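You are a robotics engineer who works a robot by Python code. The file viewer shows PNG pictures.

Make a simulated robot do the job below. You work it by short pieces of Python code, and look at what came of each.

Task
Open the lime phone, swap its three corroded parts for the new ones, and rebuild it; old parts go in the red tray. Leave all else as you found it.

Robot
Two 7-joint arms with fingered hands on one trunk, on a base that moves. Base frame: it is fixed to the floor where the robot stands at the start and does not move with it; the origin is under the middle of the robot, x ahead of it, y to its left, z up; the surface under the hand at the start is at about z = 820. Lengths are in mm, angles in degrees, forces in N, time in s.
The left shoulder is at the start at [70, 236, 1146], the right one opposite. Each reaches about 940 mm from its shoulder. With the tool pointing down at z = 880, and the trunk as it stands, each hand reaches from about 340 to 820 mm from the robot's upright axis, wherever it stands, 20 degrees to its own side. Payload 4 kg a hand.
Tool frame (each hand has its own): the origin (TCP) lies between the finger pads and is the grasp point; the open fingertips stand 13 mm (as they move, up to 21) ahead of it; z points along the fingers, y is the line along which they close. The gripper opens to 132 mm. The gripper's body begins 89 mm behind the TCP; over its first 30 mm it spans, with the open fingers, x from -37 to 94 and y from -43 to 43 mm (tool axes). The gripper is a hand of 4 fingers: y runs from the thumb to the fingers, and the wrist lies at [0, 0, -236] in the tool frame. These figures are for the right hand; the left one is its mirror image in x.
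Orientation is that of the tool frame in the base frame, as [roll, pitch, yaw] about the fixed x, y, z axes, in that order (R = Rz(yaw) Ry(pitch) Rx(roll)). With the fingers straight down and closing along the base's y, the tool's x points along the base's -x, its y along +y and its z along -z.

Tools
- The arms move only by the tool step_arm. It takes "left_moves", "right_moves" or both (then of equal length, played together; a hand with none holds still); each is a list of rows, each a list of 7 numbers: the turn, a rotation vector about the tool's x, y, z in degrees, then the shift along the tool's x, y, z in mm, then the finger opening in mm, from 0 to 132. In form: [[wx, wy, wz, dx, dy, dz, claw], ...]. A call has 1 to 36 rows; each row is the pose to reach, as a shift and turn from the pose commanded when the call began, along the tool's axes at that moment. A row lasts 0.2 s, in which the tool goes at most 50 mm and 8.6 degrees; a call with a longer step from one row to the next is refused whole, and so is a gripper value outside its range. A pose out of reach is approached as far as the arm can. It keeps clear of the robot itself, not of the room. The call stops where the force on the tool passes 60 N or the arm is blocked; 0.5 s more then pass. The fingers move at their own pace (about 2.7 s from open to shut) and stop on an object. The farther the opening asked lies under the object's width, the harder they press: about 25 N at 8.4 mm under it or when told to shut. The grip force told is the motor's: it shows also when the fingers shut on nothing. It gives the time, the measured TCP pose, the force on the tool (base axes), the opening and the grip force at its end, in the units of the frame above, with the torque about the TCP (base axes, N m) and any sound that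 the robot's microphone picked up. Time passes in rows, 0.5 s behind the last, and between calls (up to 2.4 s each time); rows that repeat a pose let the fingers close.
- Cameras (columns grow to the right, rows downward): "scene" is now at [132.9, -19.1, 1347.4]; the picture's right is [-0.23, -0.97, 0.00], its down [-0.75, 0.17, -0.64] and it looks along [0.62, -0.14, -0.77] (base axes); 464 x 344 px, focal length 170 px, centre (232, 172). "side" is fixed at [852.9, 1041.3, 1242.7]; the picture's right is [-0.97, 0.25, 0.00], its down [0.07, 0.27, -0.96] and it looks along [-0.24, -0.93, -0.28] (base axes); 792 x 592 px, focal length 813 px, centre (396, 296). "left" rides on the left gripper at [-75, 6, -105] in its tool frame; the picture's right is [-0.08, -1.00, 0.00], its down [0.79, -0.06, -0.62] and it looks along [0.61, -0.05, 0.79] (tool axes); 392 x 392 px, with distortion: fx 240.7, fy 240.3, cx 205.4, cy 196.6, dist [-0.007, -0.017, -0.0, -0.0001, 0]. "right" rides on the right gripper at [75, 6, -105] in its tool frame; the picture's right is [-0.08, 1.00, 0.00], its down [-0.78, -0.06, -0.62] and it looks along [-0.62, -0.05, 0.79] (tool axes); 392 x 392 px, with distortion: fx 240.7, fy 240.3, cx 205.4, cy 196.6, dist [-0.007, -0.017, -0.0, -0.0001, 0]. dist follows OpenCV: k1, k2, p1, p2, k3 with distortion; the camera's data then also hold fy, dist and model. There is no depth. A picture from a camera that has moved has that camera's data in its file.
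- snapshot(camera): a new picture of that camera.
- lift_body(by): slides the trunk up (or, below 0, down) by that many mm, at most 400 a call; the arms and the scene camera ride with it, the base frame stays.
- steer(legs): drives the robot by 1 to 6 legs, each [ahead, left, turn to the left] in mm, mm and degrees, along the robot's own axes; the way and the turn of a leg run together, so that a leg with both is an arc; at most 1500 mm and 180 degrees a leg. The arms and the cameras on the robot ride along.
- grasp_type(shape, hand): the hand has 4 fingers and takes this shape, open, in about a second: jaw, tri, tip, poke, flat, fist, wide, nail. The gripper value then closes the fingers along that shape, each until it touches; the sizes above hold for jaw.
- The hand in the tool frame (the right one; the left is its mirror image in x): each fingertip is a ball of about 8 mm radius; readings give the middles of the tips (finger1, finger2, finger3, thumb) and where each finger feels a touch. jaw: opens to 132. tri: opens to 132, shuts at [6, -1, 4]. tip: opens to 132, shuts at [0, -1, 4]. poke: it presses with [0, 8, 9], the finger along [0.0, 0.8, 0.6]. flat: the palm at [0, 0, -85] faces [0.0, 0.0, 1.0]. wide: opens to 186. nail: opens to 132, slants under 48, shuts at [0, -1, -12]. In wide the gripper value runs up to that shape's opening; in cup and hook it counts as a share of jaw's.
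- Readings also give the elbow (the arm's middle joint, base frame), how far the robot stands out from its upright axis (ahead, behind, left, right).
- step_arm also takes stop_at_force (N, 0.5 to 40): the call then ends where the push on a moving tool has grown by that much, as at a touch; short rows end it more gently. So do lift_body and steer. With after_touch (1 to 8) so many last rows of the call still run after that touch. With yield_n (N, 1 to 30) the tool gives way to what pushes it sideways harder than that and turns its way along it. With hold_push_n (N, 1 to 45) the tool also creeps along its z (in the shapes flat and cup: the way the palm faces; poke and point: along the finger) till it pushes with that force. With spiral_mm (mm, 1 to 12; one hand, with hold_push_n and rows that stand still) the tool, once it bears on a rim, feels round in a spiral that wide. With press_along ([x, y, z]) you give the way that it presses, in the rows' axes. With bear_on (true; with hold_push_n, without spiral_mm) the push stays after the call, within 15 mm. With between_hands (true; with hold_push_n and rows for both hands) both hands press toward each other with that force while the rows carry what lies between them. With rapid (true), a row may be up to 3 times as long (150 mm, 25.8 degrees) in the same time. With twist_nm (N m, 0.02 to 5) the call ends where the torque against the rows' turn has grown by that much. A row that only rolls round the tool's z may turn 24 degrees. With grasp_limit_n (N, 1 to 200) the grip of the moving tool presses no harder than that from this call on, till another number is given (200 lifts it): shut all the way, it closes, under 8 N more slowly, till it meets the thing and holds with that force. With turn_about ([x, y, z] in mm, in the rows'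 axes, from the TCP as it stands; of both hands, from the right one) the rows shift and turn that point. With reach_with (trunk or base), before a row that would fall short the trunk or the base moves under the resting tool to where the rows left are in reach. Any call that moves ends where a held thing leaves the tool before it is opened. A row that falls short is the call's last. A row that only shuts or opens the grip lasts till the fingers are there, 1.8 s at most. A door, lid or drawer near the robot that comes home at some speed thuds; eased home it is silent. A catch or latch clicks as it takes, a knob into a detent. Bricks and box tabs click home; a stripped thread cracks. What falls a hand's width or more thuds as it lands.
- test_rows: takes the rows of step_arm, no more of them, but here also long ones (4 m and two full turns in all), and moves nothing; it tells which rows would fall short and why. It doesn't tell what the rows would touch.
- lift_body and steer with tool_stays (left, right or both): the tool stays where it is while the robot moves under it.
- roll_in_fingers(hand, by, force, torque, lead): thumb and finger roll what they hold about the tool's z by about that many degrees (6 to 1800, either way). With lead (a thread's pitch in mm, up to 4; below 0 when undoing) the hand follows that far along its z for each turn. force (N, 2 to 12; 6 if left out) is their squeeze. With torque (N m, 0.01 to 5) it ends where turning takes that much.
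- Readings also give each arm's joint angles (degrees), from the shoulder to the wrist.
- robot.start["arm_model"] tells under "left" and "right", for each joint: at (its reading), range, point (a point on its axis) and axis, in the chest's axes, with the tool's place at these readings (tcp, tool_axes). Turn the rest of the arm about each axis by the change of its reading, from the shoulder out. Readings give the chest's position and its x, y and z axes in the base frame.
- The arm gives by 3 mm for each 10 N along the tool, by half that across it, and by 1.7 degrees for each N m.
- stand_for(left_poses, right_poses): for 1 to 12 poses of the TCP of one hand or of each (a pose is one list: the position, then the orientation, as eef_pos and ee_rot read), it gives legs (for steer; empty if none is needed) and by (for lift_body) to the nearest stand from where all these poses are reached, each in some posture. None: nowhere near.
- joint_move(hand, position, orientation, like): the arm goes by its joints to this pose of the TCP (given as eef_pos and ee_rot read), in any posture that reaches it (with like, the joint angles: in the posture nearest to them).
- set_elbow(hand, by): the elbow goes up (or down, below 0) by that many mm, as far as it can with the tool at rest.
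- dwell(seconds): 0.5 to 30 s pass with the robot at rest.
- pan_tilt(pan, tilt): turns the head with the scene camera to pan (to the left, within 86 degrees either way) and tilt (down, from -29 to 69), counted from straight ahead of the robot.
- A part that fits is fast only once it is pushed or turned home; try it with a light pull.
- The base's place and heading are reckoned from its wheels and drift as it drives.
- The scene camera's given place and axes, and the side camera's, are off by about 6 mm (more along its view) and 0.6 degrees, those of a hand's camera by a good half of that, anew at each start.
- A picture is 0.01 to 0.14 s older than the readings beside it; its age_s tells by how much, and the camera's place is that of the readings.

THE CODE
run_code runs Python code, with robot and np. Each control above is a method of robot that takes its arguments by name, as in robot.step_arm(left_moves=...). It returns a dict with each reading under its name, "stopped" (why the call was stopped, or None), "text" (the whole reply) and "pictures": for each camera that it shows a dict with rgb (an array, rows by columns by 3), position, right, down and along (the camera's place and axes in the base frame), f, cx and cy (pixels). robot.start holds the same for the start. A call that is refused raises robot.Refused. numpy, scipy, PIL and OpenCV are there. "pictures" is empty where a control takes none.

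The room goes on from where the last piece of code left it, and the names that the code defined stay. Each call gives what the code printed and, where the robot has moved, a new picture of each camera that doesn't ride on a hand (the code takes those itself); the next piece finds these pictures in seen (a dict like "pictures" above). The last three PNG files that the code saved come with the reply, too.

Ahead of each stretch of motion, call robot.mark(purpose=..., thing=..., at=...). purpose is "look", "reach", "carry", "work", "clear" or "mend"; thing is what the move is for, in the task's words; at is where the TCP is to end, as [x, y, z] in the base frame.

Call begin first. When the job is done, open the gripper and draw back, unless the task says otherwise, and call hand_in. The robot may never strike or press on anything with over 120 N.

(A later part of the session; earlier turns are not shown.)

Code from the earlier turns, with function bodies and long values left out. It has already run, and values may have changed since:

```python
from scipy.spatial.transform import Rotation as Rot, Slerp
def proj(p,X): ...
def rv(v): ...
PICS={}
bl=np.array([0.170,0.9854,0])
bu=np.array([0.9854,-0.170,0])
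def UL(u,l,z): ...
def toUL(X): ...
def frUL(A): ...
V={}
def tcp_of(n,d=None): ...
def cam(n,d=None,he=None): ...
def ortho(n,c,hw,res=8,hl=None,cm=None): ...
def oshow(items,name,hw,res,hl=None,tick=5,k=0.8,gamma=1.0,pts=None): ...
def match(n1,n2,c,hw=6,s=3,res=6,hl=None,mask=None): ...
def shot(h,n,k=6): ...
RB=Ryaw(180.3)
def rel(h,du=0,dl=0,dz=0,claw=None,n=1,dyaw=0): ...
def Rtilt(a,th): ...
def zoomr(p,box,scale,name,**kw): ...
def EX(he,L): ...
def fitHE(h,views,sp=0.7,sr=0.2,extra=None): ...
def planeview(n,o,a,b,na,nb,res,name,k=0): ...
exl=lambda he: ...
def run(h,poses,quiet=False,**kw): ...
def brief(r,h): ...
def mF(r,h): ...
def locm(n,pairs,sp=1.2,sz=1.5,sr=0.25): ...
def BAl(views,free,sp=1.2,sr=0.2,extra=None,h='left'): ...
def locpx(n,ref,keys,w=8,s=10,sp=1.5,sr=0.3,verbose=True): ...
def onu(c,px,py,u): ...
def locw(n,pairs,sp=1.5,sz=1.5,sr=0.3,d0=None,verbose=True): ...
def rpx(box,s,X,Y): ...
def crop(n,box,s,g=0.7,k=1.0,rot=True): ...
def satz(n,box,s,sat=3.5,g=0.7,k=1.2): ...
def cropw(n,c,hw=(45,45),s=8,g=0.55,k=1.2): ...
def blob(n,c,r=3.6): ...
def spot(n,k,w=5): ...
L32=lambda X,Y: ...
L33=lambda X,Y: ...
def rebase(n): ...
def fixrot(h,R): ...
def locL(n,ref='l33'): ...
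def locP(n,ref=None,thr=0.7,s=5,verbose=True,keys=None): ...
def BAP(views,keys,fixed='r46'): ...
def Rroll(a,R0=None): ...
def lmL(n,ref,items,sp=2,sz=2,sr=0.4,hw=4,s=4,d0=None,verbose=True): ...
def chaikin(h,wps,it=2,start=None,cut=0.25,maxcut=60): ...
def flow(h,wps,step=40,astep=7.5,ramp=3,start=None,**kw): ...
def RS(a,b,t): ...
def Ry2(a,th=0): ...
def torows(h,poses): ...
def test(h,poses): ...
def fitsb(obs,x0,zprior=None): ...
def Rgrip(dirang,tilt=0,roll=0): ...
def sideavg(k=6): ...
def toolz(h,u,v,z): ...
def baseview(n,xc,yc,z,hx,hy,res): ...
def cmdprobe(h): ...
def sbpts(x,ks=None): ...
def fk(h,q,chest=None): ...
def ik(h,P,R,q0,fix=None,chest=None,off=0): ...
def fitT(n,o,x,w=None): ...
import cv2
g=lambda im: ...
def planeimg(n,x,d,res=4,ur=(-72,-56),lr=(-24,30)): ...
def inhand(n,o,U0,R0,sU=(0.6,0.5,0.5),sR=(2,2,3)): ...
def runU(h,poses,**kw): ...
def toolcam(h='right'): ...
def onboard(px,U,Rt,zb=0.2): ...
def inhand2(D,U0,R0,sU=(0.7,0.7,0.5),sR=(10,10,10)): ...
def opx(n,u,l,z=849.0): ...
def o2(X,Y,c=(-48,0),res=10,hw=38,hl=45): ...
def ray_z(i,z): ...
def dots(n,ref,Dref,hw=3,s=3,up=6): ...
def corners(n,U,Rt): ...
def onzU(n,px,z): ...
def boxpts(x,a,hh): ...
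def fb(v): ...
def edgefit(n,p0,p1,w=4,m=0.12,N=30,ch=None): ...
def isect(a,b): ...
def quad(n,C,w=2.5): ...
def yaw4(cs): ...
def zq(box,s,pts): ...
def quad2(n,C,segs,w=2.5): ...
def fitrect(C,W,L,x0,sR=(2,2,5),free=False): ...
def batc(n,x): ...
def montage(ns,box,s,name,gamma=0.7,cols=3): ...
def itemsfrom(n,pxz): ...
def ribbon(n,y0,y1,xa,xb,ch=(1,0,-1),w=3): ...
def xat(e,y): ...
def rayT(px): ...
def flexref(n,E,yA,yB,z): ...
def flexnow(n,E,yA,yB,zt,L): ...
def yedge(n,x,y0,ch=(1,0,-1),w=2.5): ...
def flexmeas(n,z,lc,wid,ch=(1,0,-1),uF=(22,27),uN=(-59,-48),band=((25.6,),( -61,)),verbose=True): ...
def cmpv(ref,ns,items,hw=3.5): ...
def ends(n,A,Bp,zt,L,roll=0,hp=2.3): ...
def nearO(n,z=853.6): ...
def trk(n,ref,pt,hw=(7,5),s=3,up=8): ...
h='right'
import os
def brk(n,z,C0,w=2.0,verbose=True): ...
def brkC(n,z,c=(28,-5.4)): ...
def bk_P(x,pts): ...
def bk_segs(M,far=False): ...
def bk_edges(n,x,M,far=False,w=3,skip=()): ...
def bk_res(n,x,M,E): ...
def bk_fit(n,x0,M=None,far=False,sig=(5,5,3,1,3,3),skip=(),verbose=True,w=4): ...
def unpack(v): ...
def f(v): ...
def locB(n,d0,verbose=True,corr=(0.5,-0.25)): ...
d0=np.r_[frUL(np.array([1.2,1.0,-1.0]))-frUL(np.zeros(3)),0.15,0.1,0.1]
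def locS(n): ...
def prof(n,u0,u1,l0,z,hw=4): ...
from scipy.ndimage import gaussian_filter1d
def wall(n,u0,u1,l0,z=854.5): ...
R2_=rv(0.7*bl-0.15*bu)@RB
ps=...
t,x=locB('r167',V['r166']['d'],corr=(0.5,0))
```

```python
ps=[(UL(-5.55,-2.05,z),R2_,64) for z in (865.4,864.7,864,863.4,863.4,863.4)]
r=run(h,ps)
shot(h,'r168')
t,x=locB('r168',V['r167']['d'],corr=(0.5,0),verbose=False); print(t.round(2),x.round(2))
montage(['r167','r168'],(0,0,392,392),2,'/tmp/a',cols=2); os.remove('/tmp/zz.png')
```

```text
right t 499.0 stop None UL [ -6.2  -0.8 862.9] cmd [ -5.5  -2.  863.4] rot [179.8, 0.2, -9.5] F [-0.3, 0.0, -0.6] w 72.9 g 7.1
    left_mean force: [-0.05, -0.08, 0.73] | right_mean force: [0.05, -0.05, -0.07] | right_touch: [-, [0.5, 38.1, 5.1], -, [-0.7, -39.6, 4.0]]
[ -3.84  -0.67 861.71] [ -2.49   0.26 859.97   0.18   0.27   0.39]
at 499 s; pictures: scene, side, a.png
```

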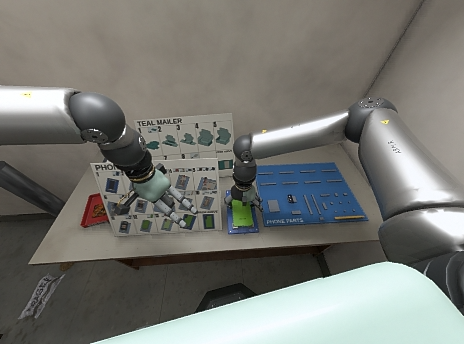

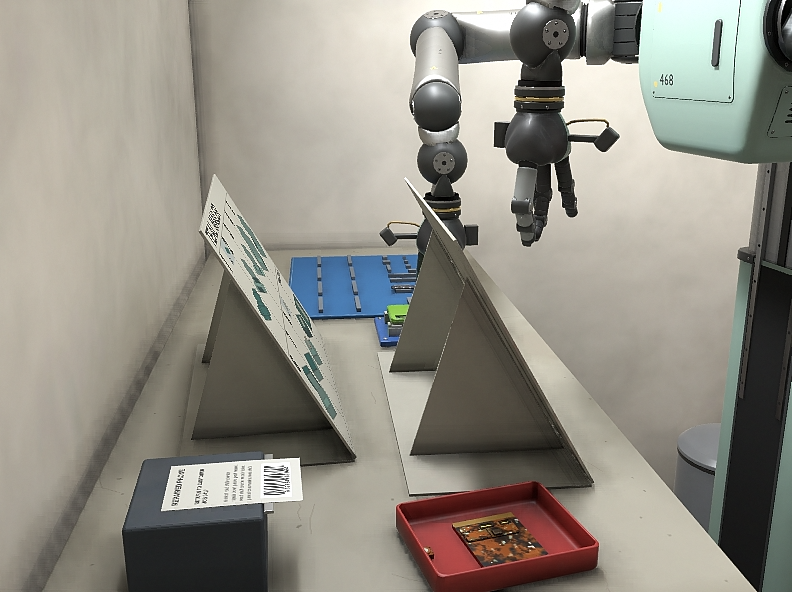

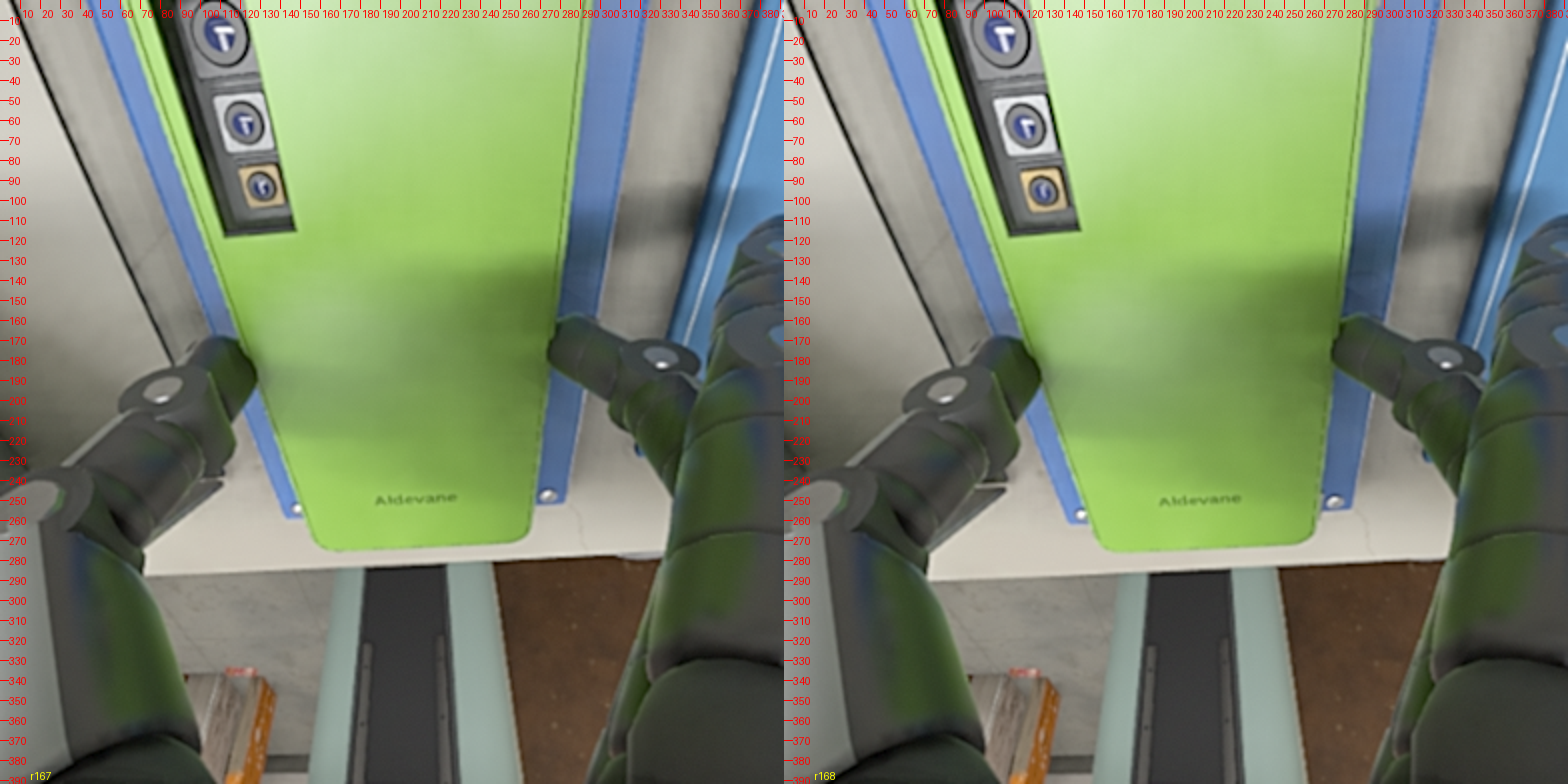

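```python
robot.mark(purpose='work',thing='press the back cover home',at=[float(x) for x in UL(-5.55,-2.05,858.3)])
R3_=rv(0.5*bl-0.2*bu)@RB
ps=[(UL(-5.55,-2.1,z),R3_,64) for z in (862.6,861.8,861,860.2,859.5,858.9,858.3,858.3,858.3)]
r=run(h,ps)
shot(h,'r169')
t,x=locB('r169',V['r168']['d'],corr=(0.5,0),verbose=False); print(t.round(2),x.round(2))
montage(['r168','r169'],(0,0,392,392),2,'/tmp/a',cols=2); os.remove('/tmp/zz.png')
```

```text
right t 500.9 stop None UL [ -4.4  -2.  859.1] cmd [ -5.5  -2.1 858.3] rot [179.9, 0.1, -9.5] F [0.1, -0.2, 4.1] w 72.9 g 7.7
    left_mean force: [0.4, 0.08, -0.32] | right_mean force: [0.36, 0.61, 3.91] | right_touch: [-, [0.9, 38.1, 5.7], -, [0.1, -40.4, 3.7]] | heard: snap
[ -3.67  -1.02 858.7 ] [ -2.34   0.08 858.02   0.32   0.51   0.33]
at 501 s; pictures: scene, side, a.png
```

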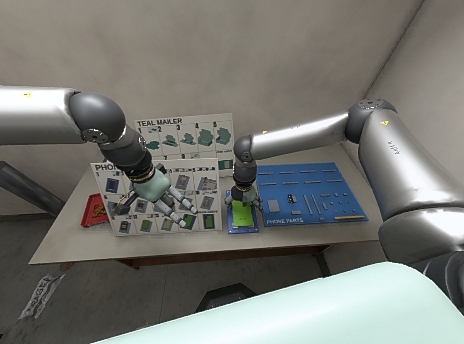

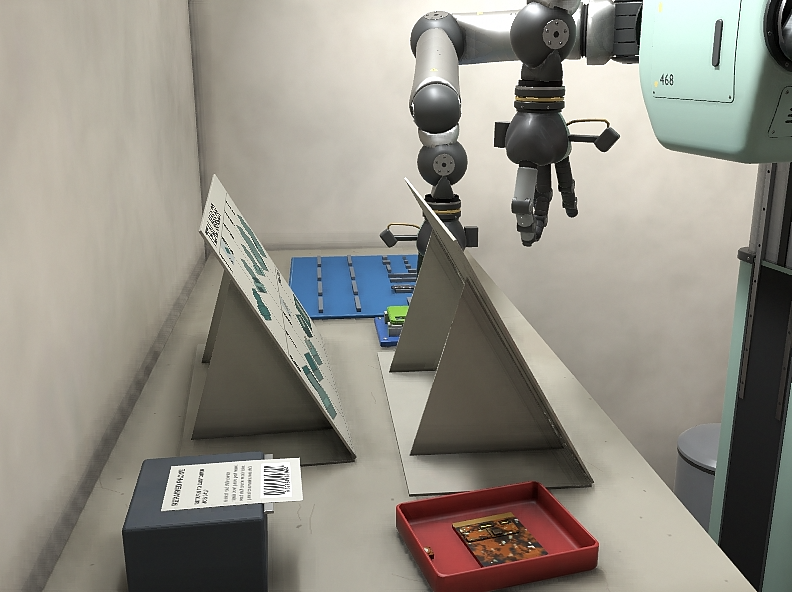

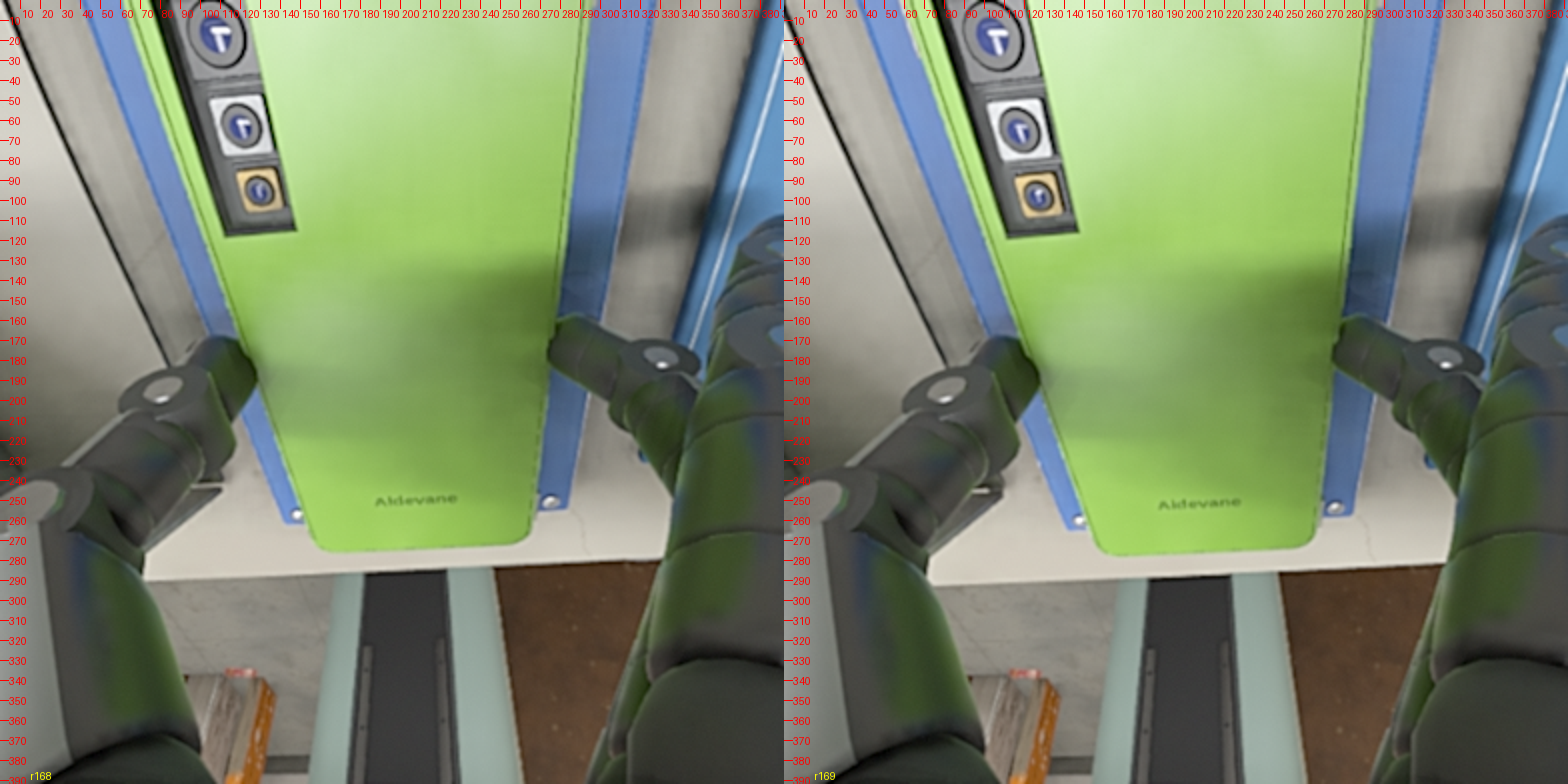

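```python
R4_=rv(0.2*bl-0.2*bu)@RB
ps=[(UL(-5.55,-2.1,z),R4_,64) for z in (857.7,857.1,856.5,856.5,856.5)]
r=run(h,ps)
shot(h,'r170')
t,x=locB('r170',V['r169']['d'],corr=(0.5,0),verbose=True); print(t.round(2),x.round(2))
montage(['r39','r170'],(0,0,392,392),2,'/tmp/a',cols=2); os.remove('/tmp/zz.png')
```

```text
right t 502.0 stop None UL [ -5.2  -2.7 858. ] cmd [ -5.5  -2.1 856.5] rot [179.8, 0.0, -9.5] F [1.4, -0.1, 5.6] w 72.9 g 6.6
    left_mean force: [-0.2, -0.05, -0.62] | right_mean force: [0.82, -0.25, 5.82] | right_touch: [-, [0.1, 37.8, 5.0], -, [-0.3, -40.0, 3.6]]
[ 46.2  30.2 852.9] [-0.17 -0.07] 0.95
[ 41.6  29.2 852.6] [0.1  0.02] 0.95
[ 35.   29.2 852.9] [-0.    0.19] 0.9
[ 55.3  30.2 853. ] [-0.01 -0.09] 0.94
[ 65.5  29.3 854.3] [-0.14  0.04] 0.66
[-101.   -57.5  831.2] [ 0.63 -0.08] 0.95
[-104.    61.5  831. ] [ 0.68 -0.03] 0.99
r170 UL [ -3.89  -1.04 858.21] cmd [ -5.55  -2.1  856.5 ] drot [ 0.36  0.37 -0.11] res [0.5 0.3 0.5 0.2 0.2 0.1]
r170 back [ -2.31   0.03 858.18   0.36   0.41   0.28] res {'Lf': (0.0, 0.0), 'Ln': (0.1, 0.0), 'Rf': (0.0, -0.0), 'Rn': (-0.1, -0.1), 'N': (-0.1, -0.0), 'Hn': (0.0, 0.0), 'Hr': (0.0, 0.0), 'Hl': (-0.1, 0.0)}
[ -3.89  -1.04 858.21] [ -2.31   0.03 858.18   0.36   0.41   0.28]
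at 502 s; pictures: scene, side, a.png
```

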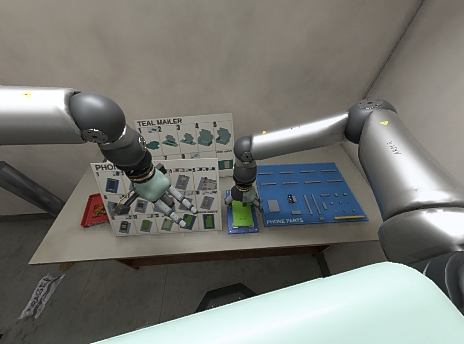

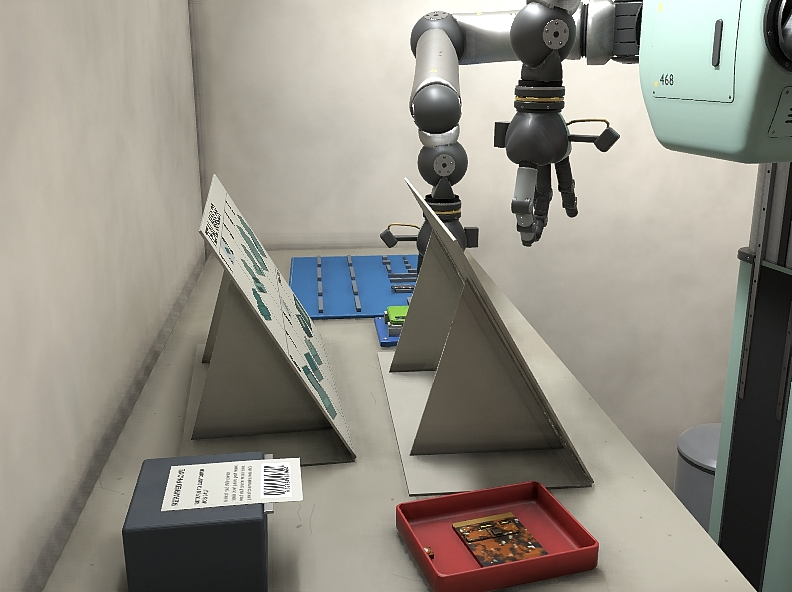

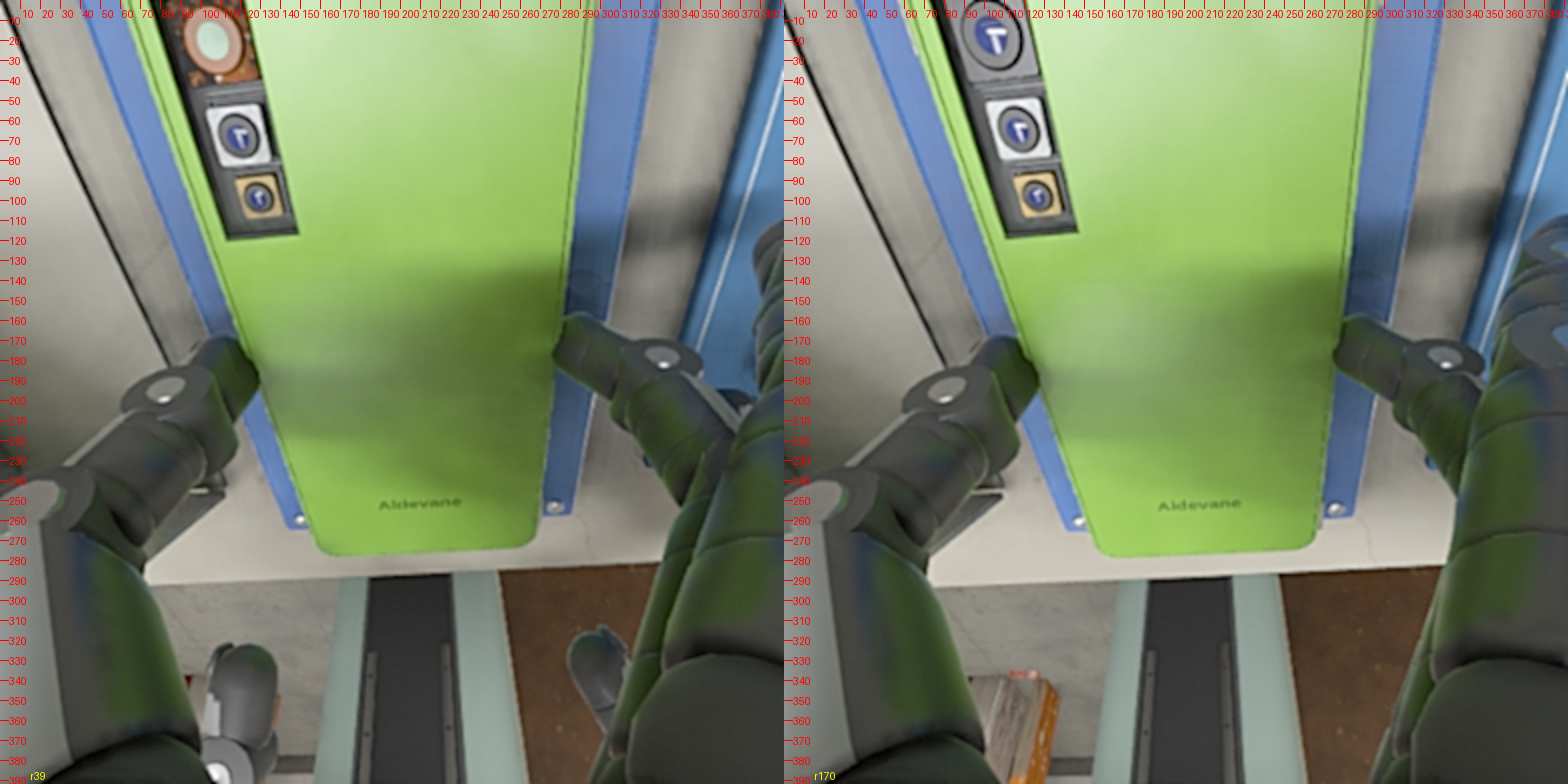

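```python
robot.mark(purpose='work',thing='check the back cover with a light pull',at=[float(x) for x in UL(-5.55,-2.1,860.6)])
ps=[(UL(-5.55,-2.1,z),R4_,64) for z in (857.6,858.7,859.6,860.2,860.6,860.6,860.6,860.6,860.6)]
r=run(h,ps)
shot(h,'r171')
t,x=locB('r171',V['r170']['d']+np.r_[0,0,-2.5,0,0,0],corr=(0.5,0),verbose=True); print(t.round(2),x.round(2))
montage(['r170','r171'],(0,0,392,392),2,'/tmp/a',cols=2); os.remove('/tmp/zz.png')
```

```text
right t 503.9 stop None UL [ -5.8  -3.6 860.2] cmd [ -5.5  -2.1 860.6] rot [179.9, 0.2, -9.4] F [0.6, -0.5, -0.1] w 72.9 g 6.6
    left_mean force: [-0.19, -0.19, -0.47] | right_mean force: [1.1, -0.54, 0.22] | right_touch: [-, [0.7, 37.9, 4.5], -, [-0.3, -39.9, 4.2]]
[ 46.2  30.2 852.9] [-0.13 -0.14] 0.95
[ 41.6  29.2 852.6] [0.1  0.04] 0.95
[ 35.   29.2 852.9] [-0.03  0.16] 0.9
[ 55.3  30.2 853. ] [ 0.01 -0.02] 0.94
[ 65.5  29.3 854.3] [-0.05  0.03] 0.65
[-101.   -57.5  831.2] [ 0.54 -0.23] 0.93
[-104.    61.5  831. ] [0.74 0.14] 0.99
r171 UL [ -3.74  -1.16 859.89] cmd [ -5.55  -2.1  860.6 ] drot [ 0.43  0.44 -0.13] res [0.5 0.3 0.3 0.1 0.3 0.3]
r171 back [ -2.17  -0.21 858.52   0.55   0.39   0.33] res {'Lf': (-0.0, -0.0), 'Ln': (0.1, 0.1), 'Rf': (-0.0, -0.0), 'Rn': (0.3, -0.6), 'N': (-0.1, -0.0), 'Hn': (0.1, -0.0), 'Hr': (-0.0, -0.0), 'Hl': (-0.0, -0.0)}
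[ -3.74  -1.16 859.89] [ -2.17  -0.21 858.52   0.55   0.39   0.33]
at 504 s; pictures: scene, side, a.png
```

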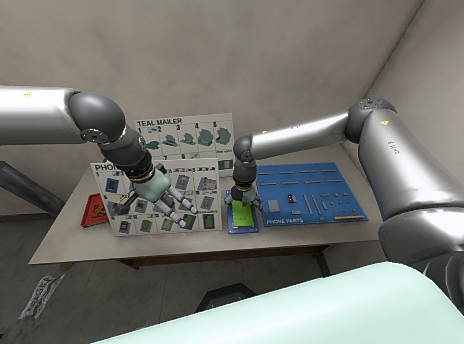

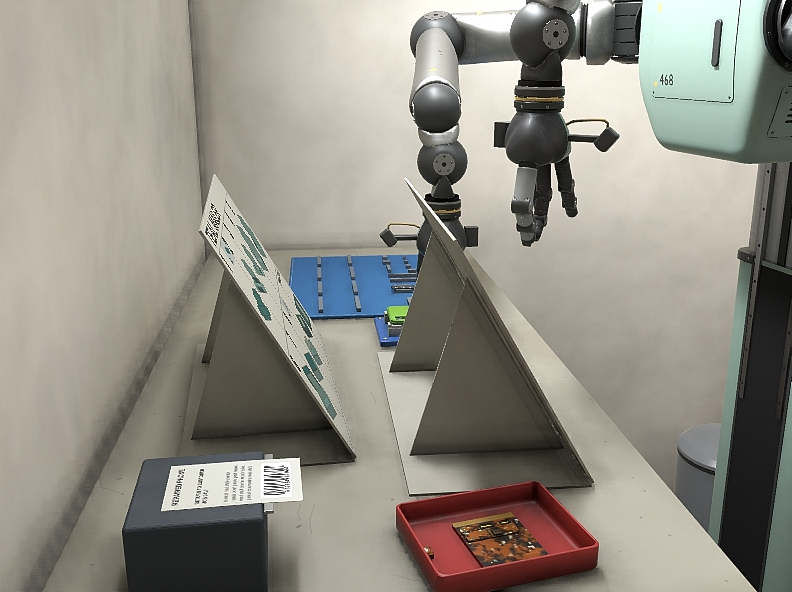

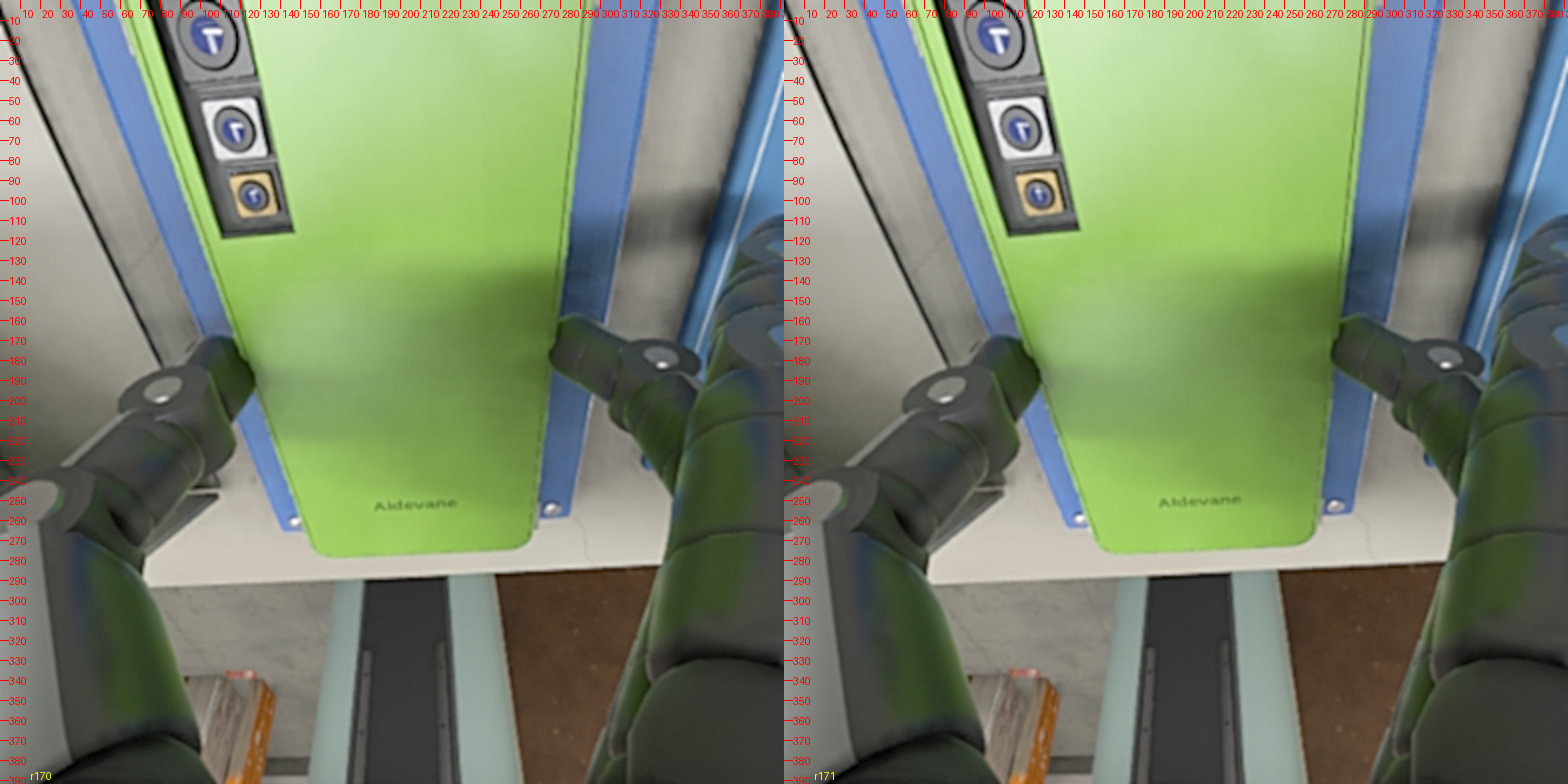

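```python
ps=[(UL(-5.3,-2.1,z),R4_,64) for z in (861.2,861.7,862.2,862.2,862.2,862.2,862.2,862.2)]
r=run(h,ps)
shot(h,'r172')
t,x=locB('r172',V['r171']['d'],corr=(0.5,0),verbose=True); print(t.round(2),x.round(2))
def holerel(n,x):
    o=[]
    for c in ((50.5,26.6,853.0),(38.3,26.5,852.8)):
        c2,m=match('r155',n,np.array(c),4.4,2,res=10)
        # ray through that point, cut with the back's top plane, in the back's axes
        C=toUL(cam(n)['position']) if isinstance(cam(n),dict) and 'position' in cam(n) else None
        nrm=rv(x[3:])[:,2]; s=((x[:3]-C)@nrm)/((c2-C)@nrm); P=C+s*(c2-C); o.append((rv(x[3:]).T@(P-x[:3]))[:2].round(2).tolist())
    return o
for n in ('r168','r169','r170','r171','r172'):
    t=toUL(tcp_of(n)[0]); xx,E=bk_fit(n,[t[0]+1.3,t[1]+1,t[2]-1.2,0,0,0.4],sig=(5,5,3,2,3,3),w=5,verbose=False); print(n,t.round(2),xx.round(2),holerel(n,xx))
montage(['r171','r172'],(0,0,392,392),2,'/tmp/a',cols=2); os.remove('/tmp/zz.png')
```

```text
right t 505.6 stop None UL [ -5.   -2.2 860.7] cmd [ -5.3  -2.1 862.2] rot [179.9, 0.2, -9.3] F [1.7, 0.2, -2.2] w 73.0 g 7.2
    left_mean force: [0.22, -0.18, -0.27] | right_mean force: [0.27, 0.17, -1.81] | right_touch: [-, [0.2, 38.5, 5.5], -, [0.3, -39.8, 4.5]]
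[ 46.2  30.2 852.9] [-0.11 -0.14] 0.95
[ 41.6  29.2 852.6] [0.1  0.03] 0.95
[ 35.   29.2 852.9] [-0.07  0.12] 0.89
[ 55.3  30.2 853. ] [ 0.09 -0.11] 0.94
[ 65.5  29.3 854.3] [-0.    0.01] 0.66
[-101.   -57.5  831.2] [ 0.47 -0.38] 0.94
[-104.    61.5  831. ] [0.72 0.17] 0.99
r172 UL [ -3.64  -1.2  860.62] cmd [ -5.3  -2.1 862.2] drot [ 0.5   0.46 -0.22] res [0.4 0.3 0.4 0.2 0.4 0.3]
r172 back [ -2.2   -0.17 858.78   0.56   0.31   0.18] res {'Lf': (-0.0, -0.0), 'Ln': (0.0, 0.1), 'Rf': (0.0, -0.0), 'Rn': (-0.0, -0.0), 'N': (-0.0, -0.0), 'Hn': (0.0, 0.0), 'Hr': (0.0, -0.0), 'Hl': (0.0, -0.0)}
[ -3.64  -1.2  860.62] [ -2.2   -0.17 858.78   0.56   0.31   0.18]
r168 [ -3.84  -0.67 861.71] [ -2.5    0.26 859.96   0.16   0.28   0.38] [[54.16, 23.79], [42.81, 23.79]]
r169 [ -3.67  -1.02 858.7 ] [ -2.33   0.06 858.03   0.33   0.51   0.34] [[53.62, 24.68], [42.17, 24.65]]
r170 [ -3.89  -1.04 858.21] [ -2.3    0.   858.19   0.42   0.44   0.3 ] [[53.65, 24.66], [42.17, 24.66]]
r171 [ -3.74  -1.16 859.89] [ -2.16  -0.21 858.53   0.54   0.39   0.33] [[53.63, 24.67], [42.13, 24.66]]
r172 [ -3.64  -1.2  860.62] [ -2.15  -0.21 858.78   0.63   0.35   0.23] [[53.61, 24.66], [42.12, 24.65]]
at 506 s; pictures: scene, side, a.png
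```

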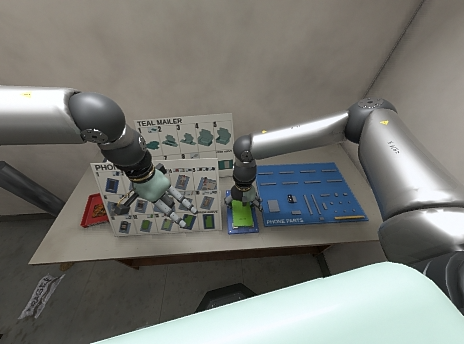

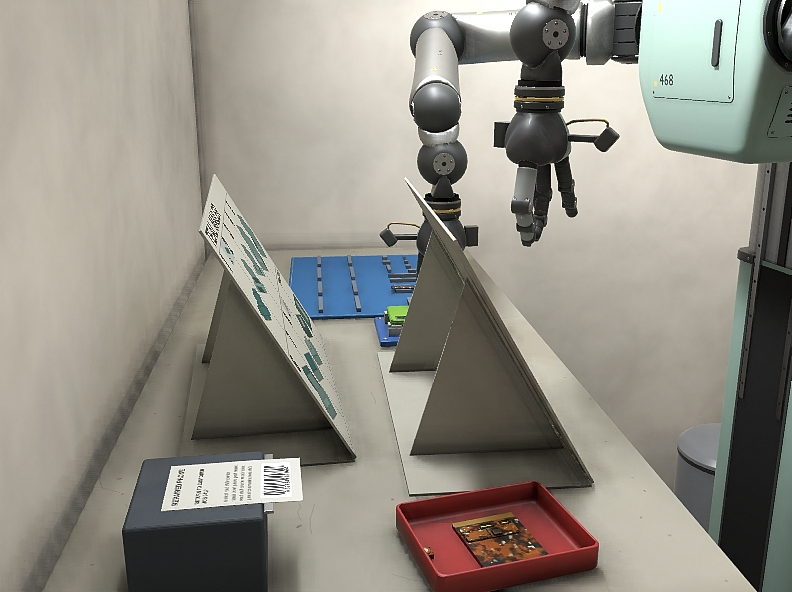

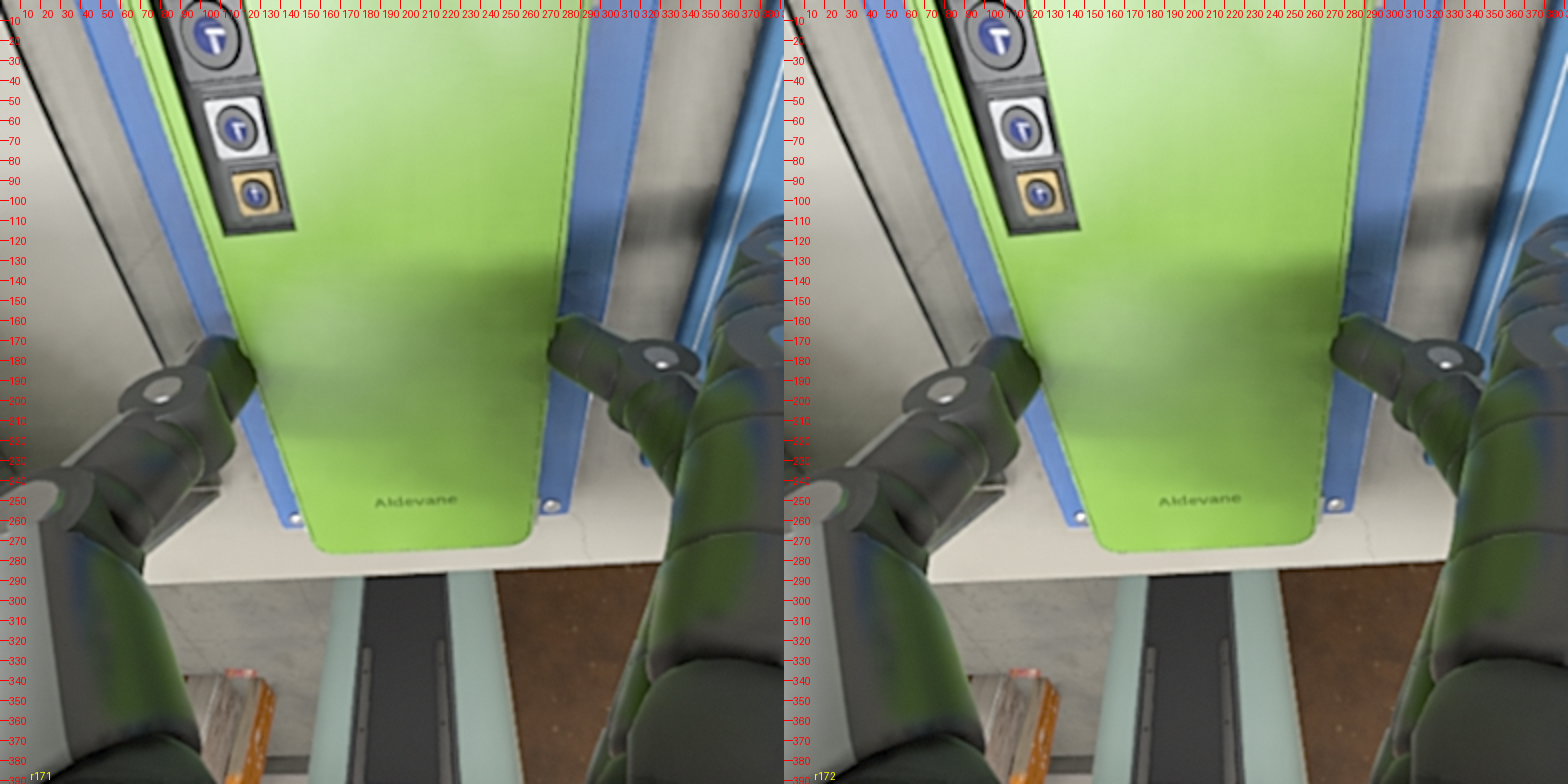

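```python
for n in ('r25','r29','r30','r38','r39'):
    xx,E=bk_fit(n,[-2.4,0.3,857.3,0,0,0.5],far=n in('r25','r29','r30'),sig=(5,5,3,2,3,3),w=6,verbose=False); o=holerel(n,xx)
    C=toUL(cam(n)['position']); Cb=rv(xx[3:]).T@(C-xx[:3])
    # depth of the cameras under the back's top, taking their l in the back's axes as 26.05
    print(n,o,'depth',[round((26.05-q[1])/(q[1]-Cb[1])*Cb[2],2) for q in o])
for n in ('r168','r170','r172'):
    t=toUL(tcp_of(n)[0]); xx,E=bk_fit(n,[t[0]+1.3,t[1]+1,t[2]-1.2,0,0,0.4],sig=(5,5,3,2,3,3),w=5,verbose=False); o=holerel(n,xx)
    C=toUL(cam(n)['position']); Cb=rv(xx[3:]).T@(C-xx[:3]); print(n,o,'depth',[round((26.05-q[1])/(q[1]-Cb[1])*Cb[2],2) for q in o])
for n in ('r10','r11','r12','r13','r14','r15','r16','r17','r18','r19','r20','r21','r22','r23','r24'):
    if n in V: print(n,'cmd',toUL(V[n]['cmd'][0]).round(1),'true',toUL(tcp_of(n)[0]).round(1),'w',V[n].get('w_'), Rot.from_matrix(V[n]['cmd'][1]).as_euler('xyz',degrees=True).round(1))
montage([n for n in ('r11','r14','r18','r19','r20','r21','r22','r23','r24') if n in PICS],(110,90,290,250),3,'/tmp/a',cols=3); os.remove('/tmp/zz.png')
```

```text
r25 [[54.46, 24.83], [43.16, 24.75]] depth [np.float64(3.74), np.float64(3.99)]
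r29 [[54.54, 24.86], [43.28, 24.78]] depth [np.float64(3.78), np.float64(4.04)]
r30 [[54.86, 25.01], [43.73, 24.87]] depth [np.float64(3.66), np.float64(4.17)]
r38 [[52.9, 25.19], [41.92, 24.84]] depth [np.float64(3.17), np.float64(4.5)]
r39 [[53.06, 24.92], [42.25, 24.5]] depth [np.float64(3.34), np.float64(4.63)]
r168 [[54.16, 23.79], [42.81, 23.79]] depth [np.float64(6.82), np.float64(6.82)]
r170 [[53.65, 24.66], [42.17, 24.66]] depth [np.float64(4.07), np.float64(4.07)]
r172 [[53.61, 24.66], [42.12, 24.65]] depth [np.float64(4.16), np.float64(4.19)]
r10 cmd [ 51.7  26.1 855. ] true [ 51.9  26.1 854. ] w 13.1 [180.    0.   -9.5]
r11 cmd [ 51.7  26.3 854. ] true [ 51.9  26.3 853. ] w 13.1 [180.    0.   -9.5]
r12 cmd [ 51.7  26.3 857. ] true [ 52.2  26.  855. ] w 11.9 [180.    0.   -9.5]
r13 cmd [ 51.7  26.3 863. ] true [ 52.3  26.7 862.1] w 11.8 [180.    0.   -9.5]
r14 cmd [ 51.7  26.3 854.4] true [ 51.8  26.5 853.7] w 11.7 [180.    0.   -9.5]
r15 cmd [ 51.7  26.3 854.4] true [ 51.7  26.3 854.4] w 11.8 [180.    0.   -9.5]
r16 cmd [ 51.7  26.3 854.4] true [ 51.7  26.3 854.4] w 11.8 [180.    0.   -9.5]
r17 cmd [ 51.7  26.3 854.4] true [ 51.7  26.3 854.4] w 11.8 [180.    0.   -9.5]
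r18 cmd [ 51.7  26.3 857. ] true [ 52.2  26.2 855.9] w 11.0 [180.    0.   -9.5]
r19 cmd [ 56. -25. 885.] true [ 55.5 -25.2 883.6] w 11.1 [180.    0.   -9.5]
r20 cmd [  -6.5 -365.7  845. ] true [  -6.5 -365.7  845. ] w 11.6 [180.    0.   -9.5]
r21 cmd [  34. -227.  842.] true [  35.  -227.   839.5] w 10.8 [180.    0.   -9.5]
r22 cmd [  33.3 -227.   834.6] true [  33.9 -227.4  833.1] w 10.8 [180.    0.   -9.5]
r23 cmd [  33.3 -227.   832.9] true [  33.5 -227.4  832.2] w 11.0 [180.    0.   -9.5]
r24 cmd [  33.3 -227.   856.9] true [  33.6 -227.4  855.2] w 19.4 [180.    0.   -9.5]
at 506 s; pictures: a.png
```

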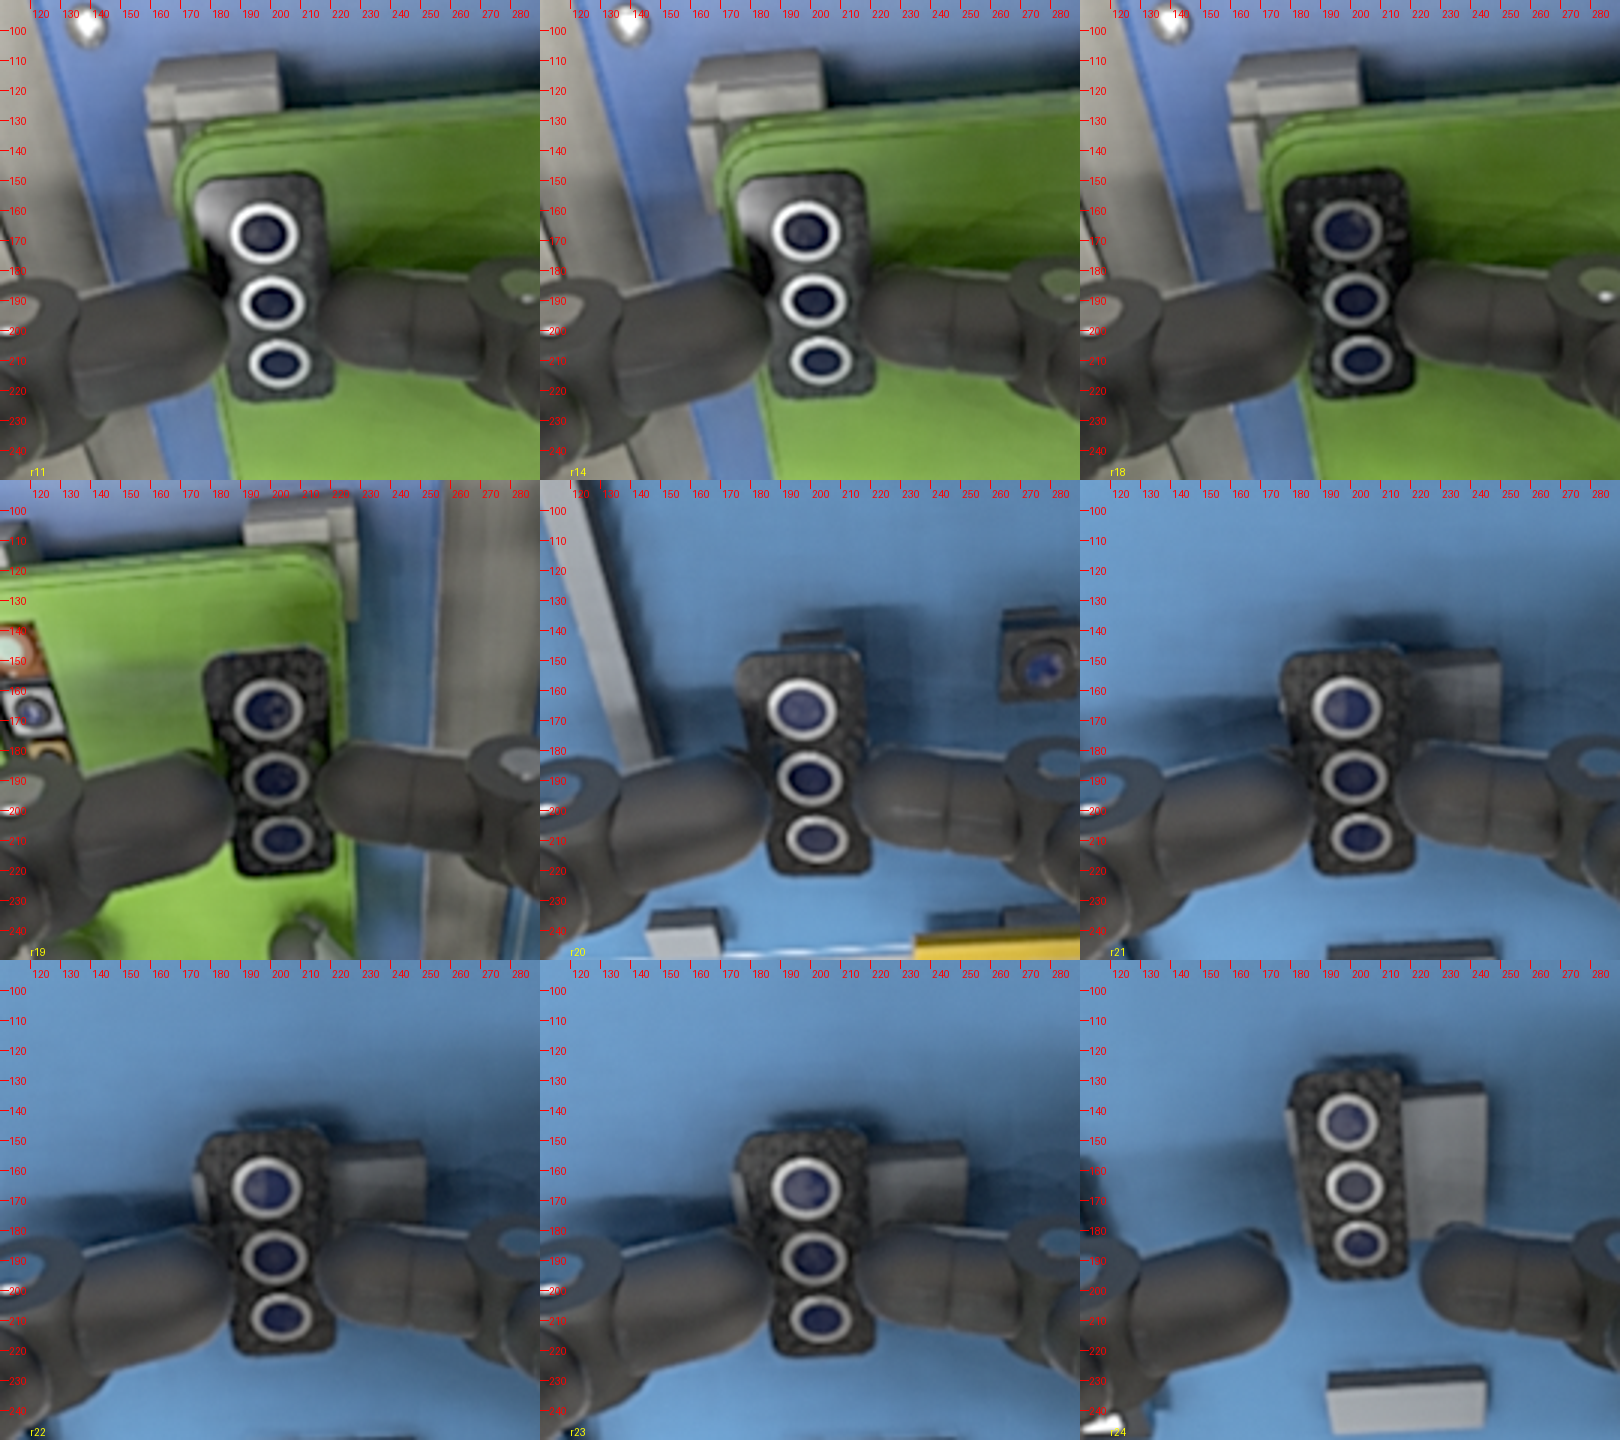

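```python
robot.mark(purpose='clear',thing='lime back cover',at=[float(x) for x in UL(-5.3,-2.1,880)])
ps=[(UL(-5.3,-2.1,861.2),R4_,64),(UL(-5.3,-2.1,860.5),R4_,70),(UL(-5.3,-2.1,860.5),R4_,80),(UL(-5.3,-2.1,861),R4_,88),(UL(-5.3,-2.1,864),R4_,88),(UL(-5.3,-2.1,870),RB,88),(UL(-5,-2.1,878),RB,88)]
r=run(h,ps)
robot.mark(purpose='reach',thing='lens cover',at=[float(x) for x in UL(30.3,-228.2,833.4)])
ps=flow(h,[(UL(0,-20,890),RB,78),(UL(27,-190,886),RB,22),(UL(30.3,-228.2,872),RB,19.5),(UL(30.3,-228.2,856),RB,19.5)],step=26)
print(len(ps))
r=run(h,ps+[ps[-1]],grasp_limit_n=4)
shot(h,'r173')
montage(['r24','r173'],(0,0,392,392),2,'/tmp/a',cols=2); os.remove('/tmp/zz.png')
```

```text
right t 508.5 stop None UL [ -5.   -2.6 879.1] cmd [ -5.   -2.1 878. ] rot [179.8, -0.3, -9.4] F [0.0, -0.6, -0.9] w 87.7 g 0.0
13
right t 512.3 stop None UL [  31.7 -228.8  857. ] cmd [  30.3 -228.2  856. ] rot [179.8, -0.3, -9.4] F [-0.1, 0.4, 0.7] w 20.0 g 0.2
at 512 s; pictures: scene, side, a.png
```

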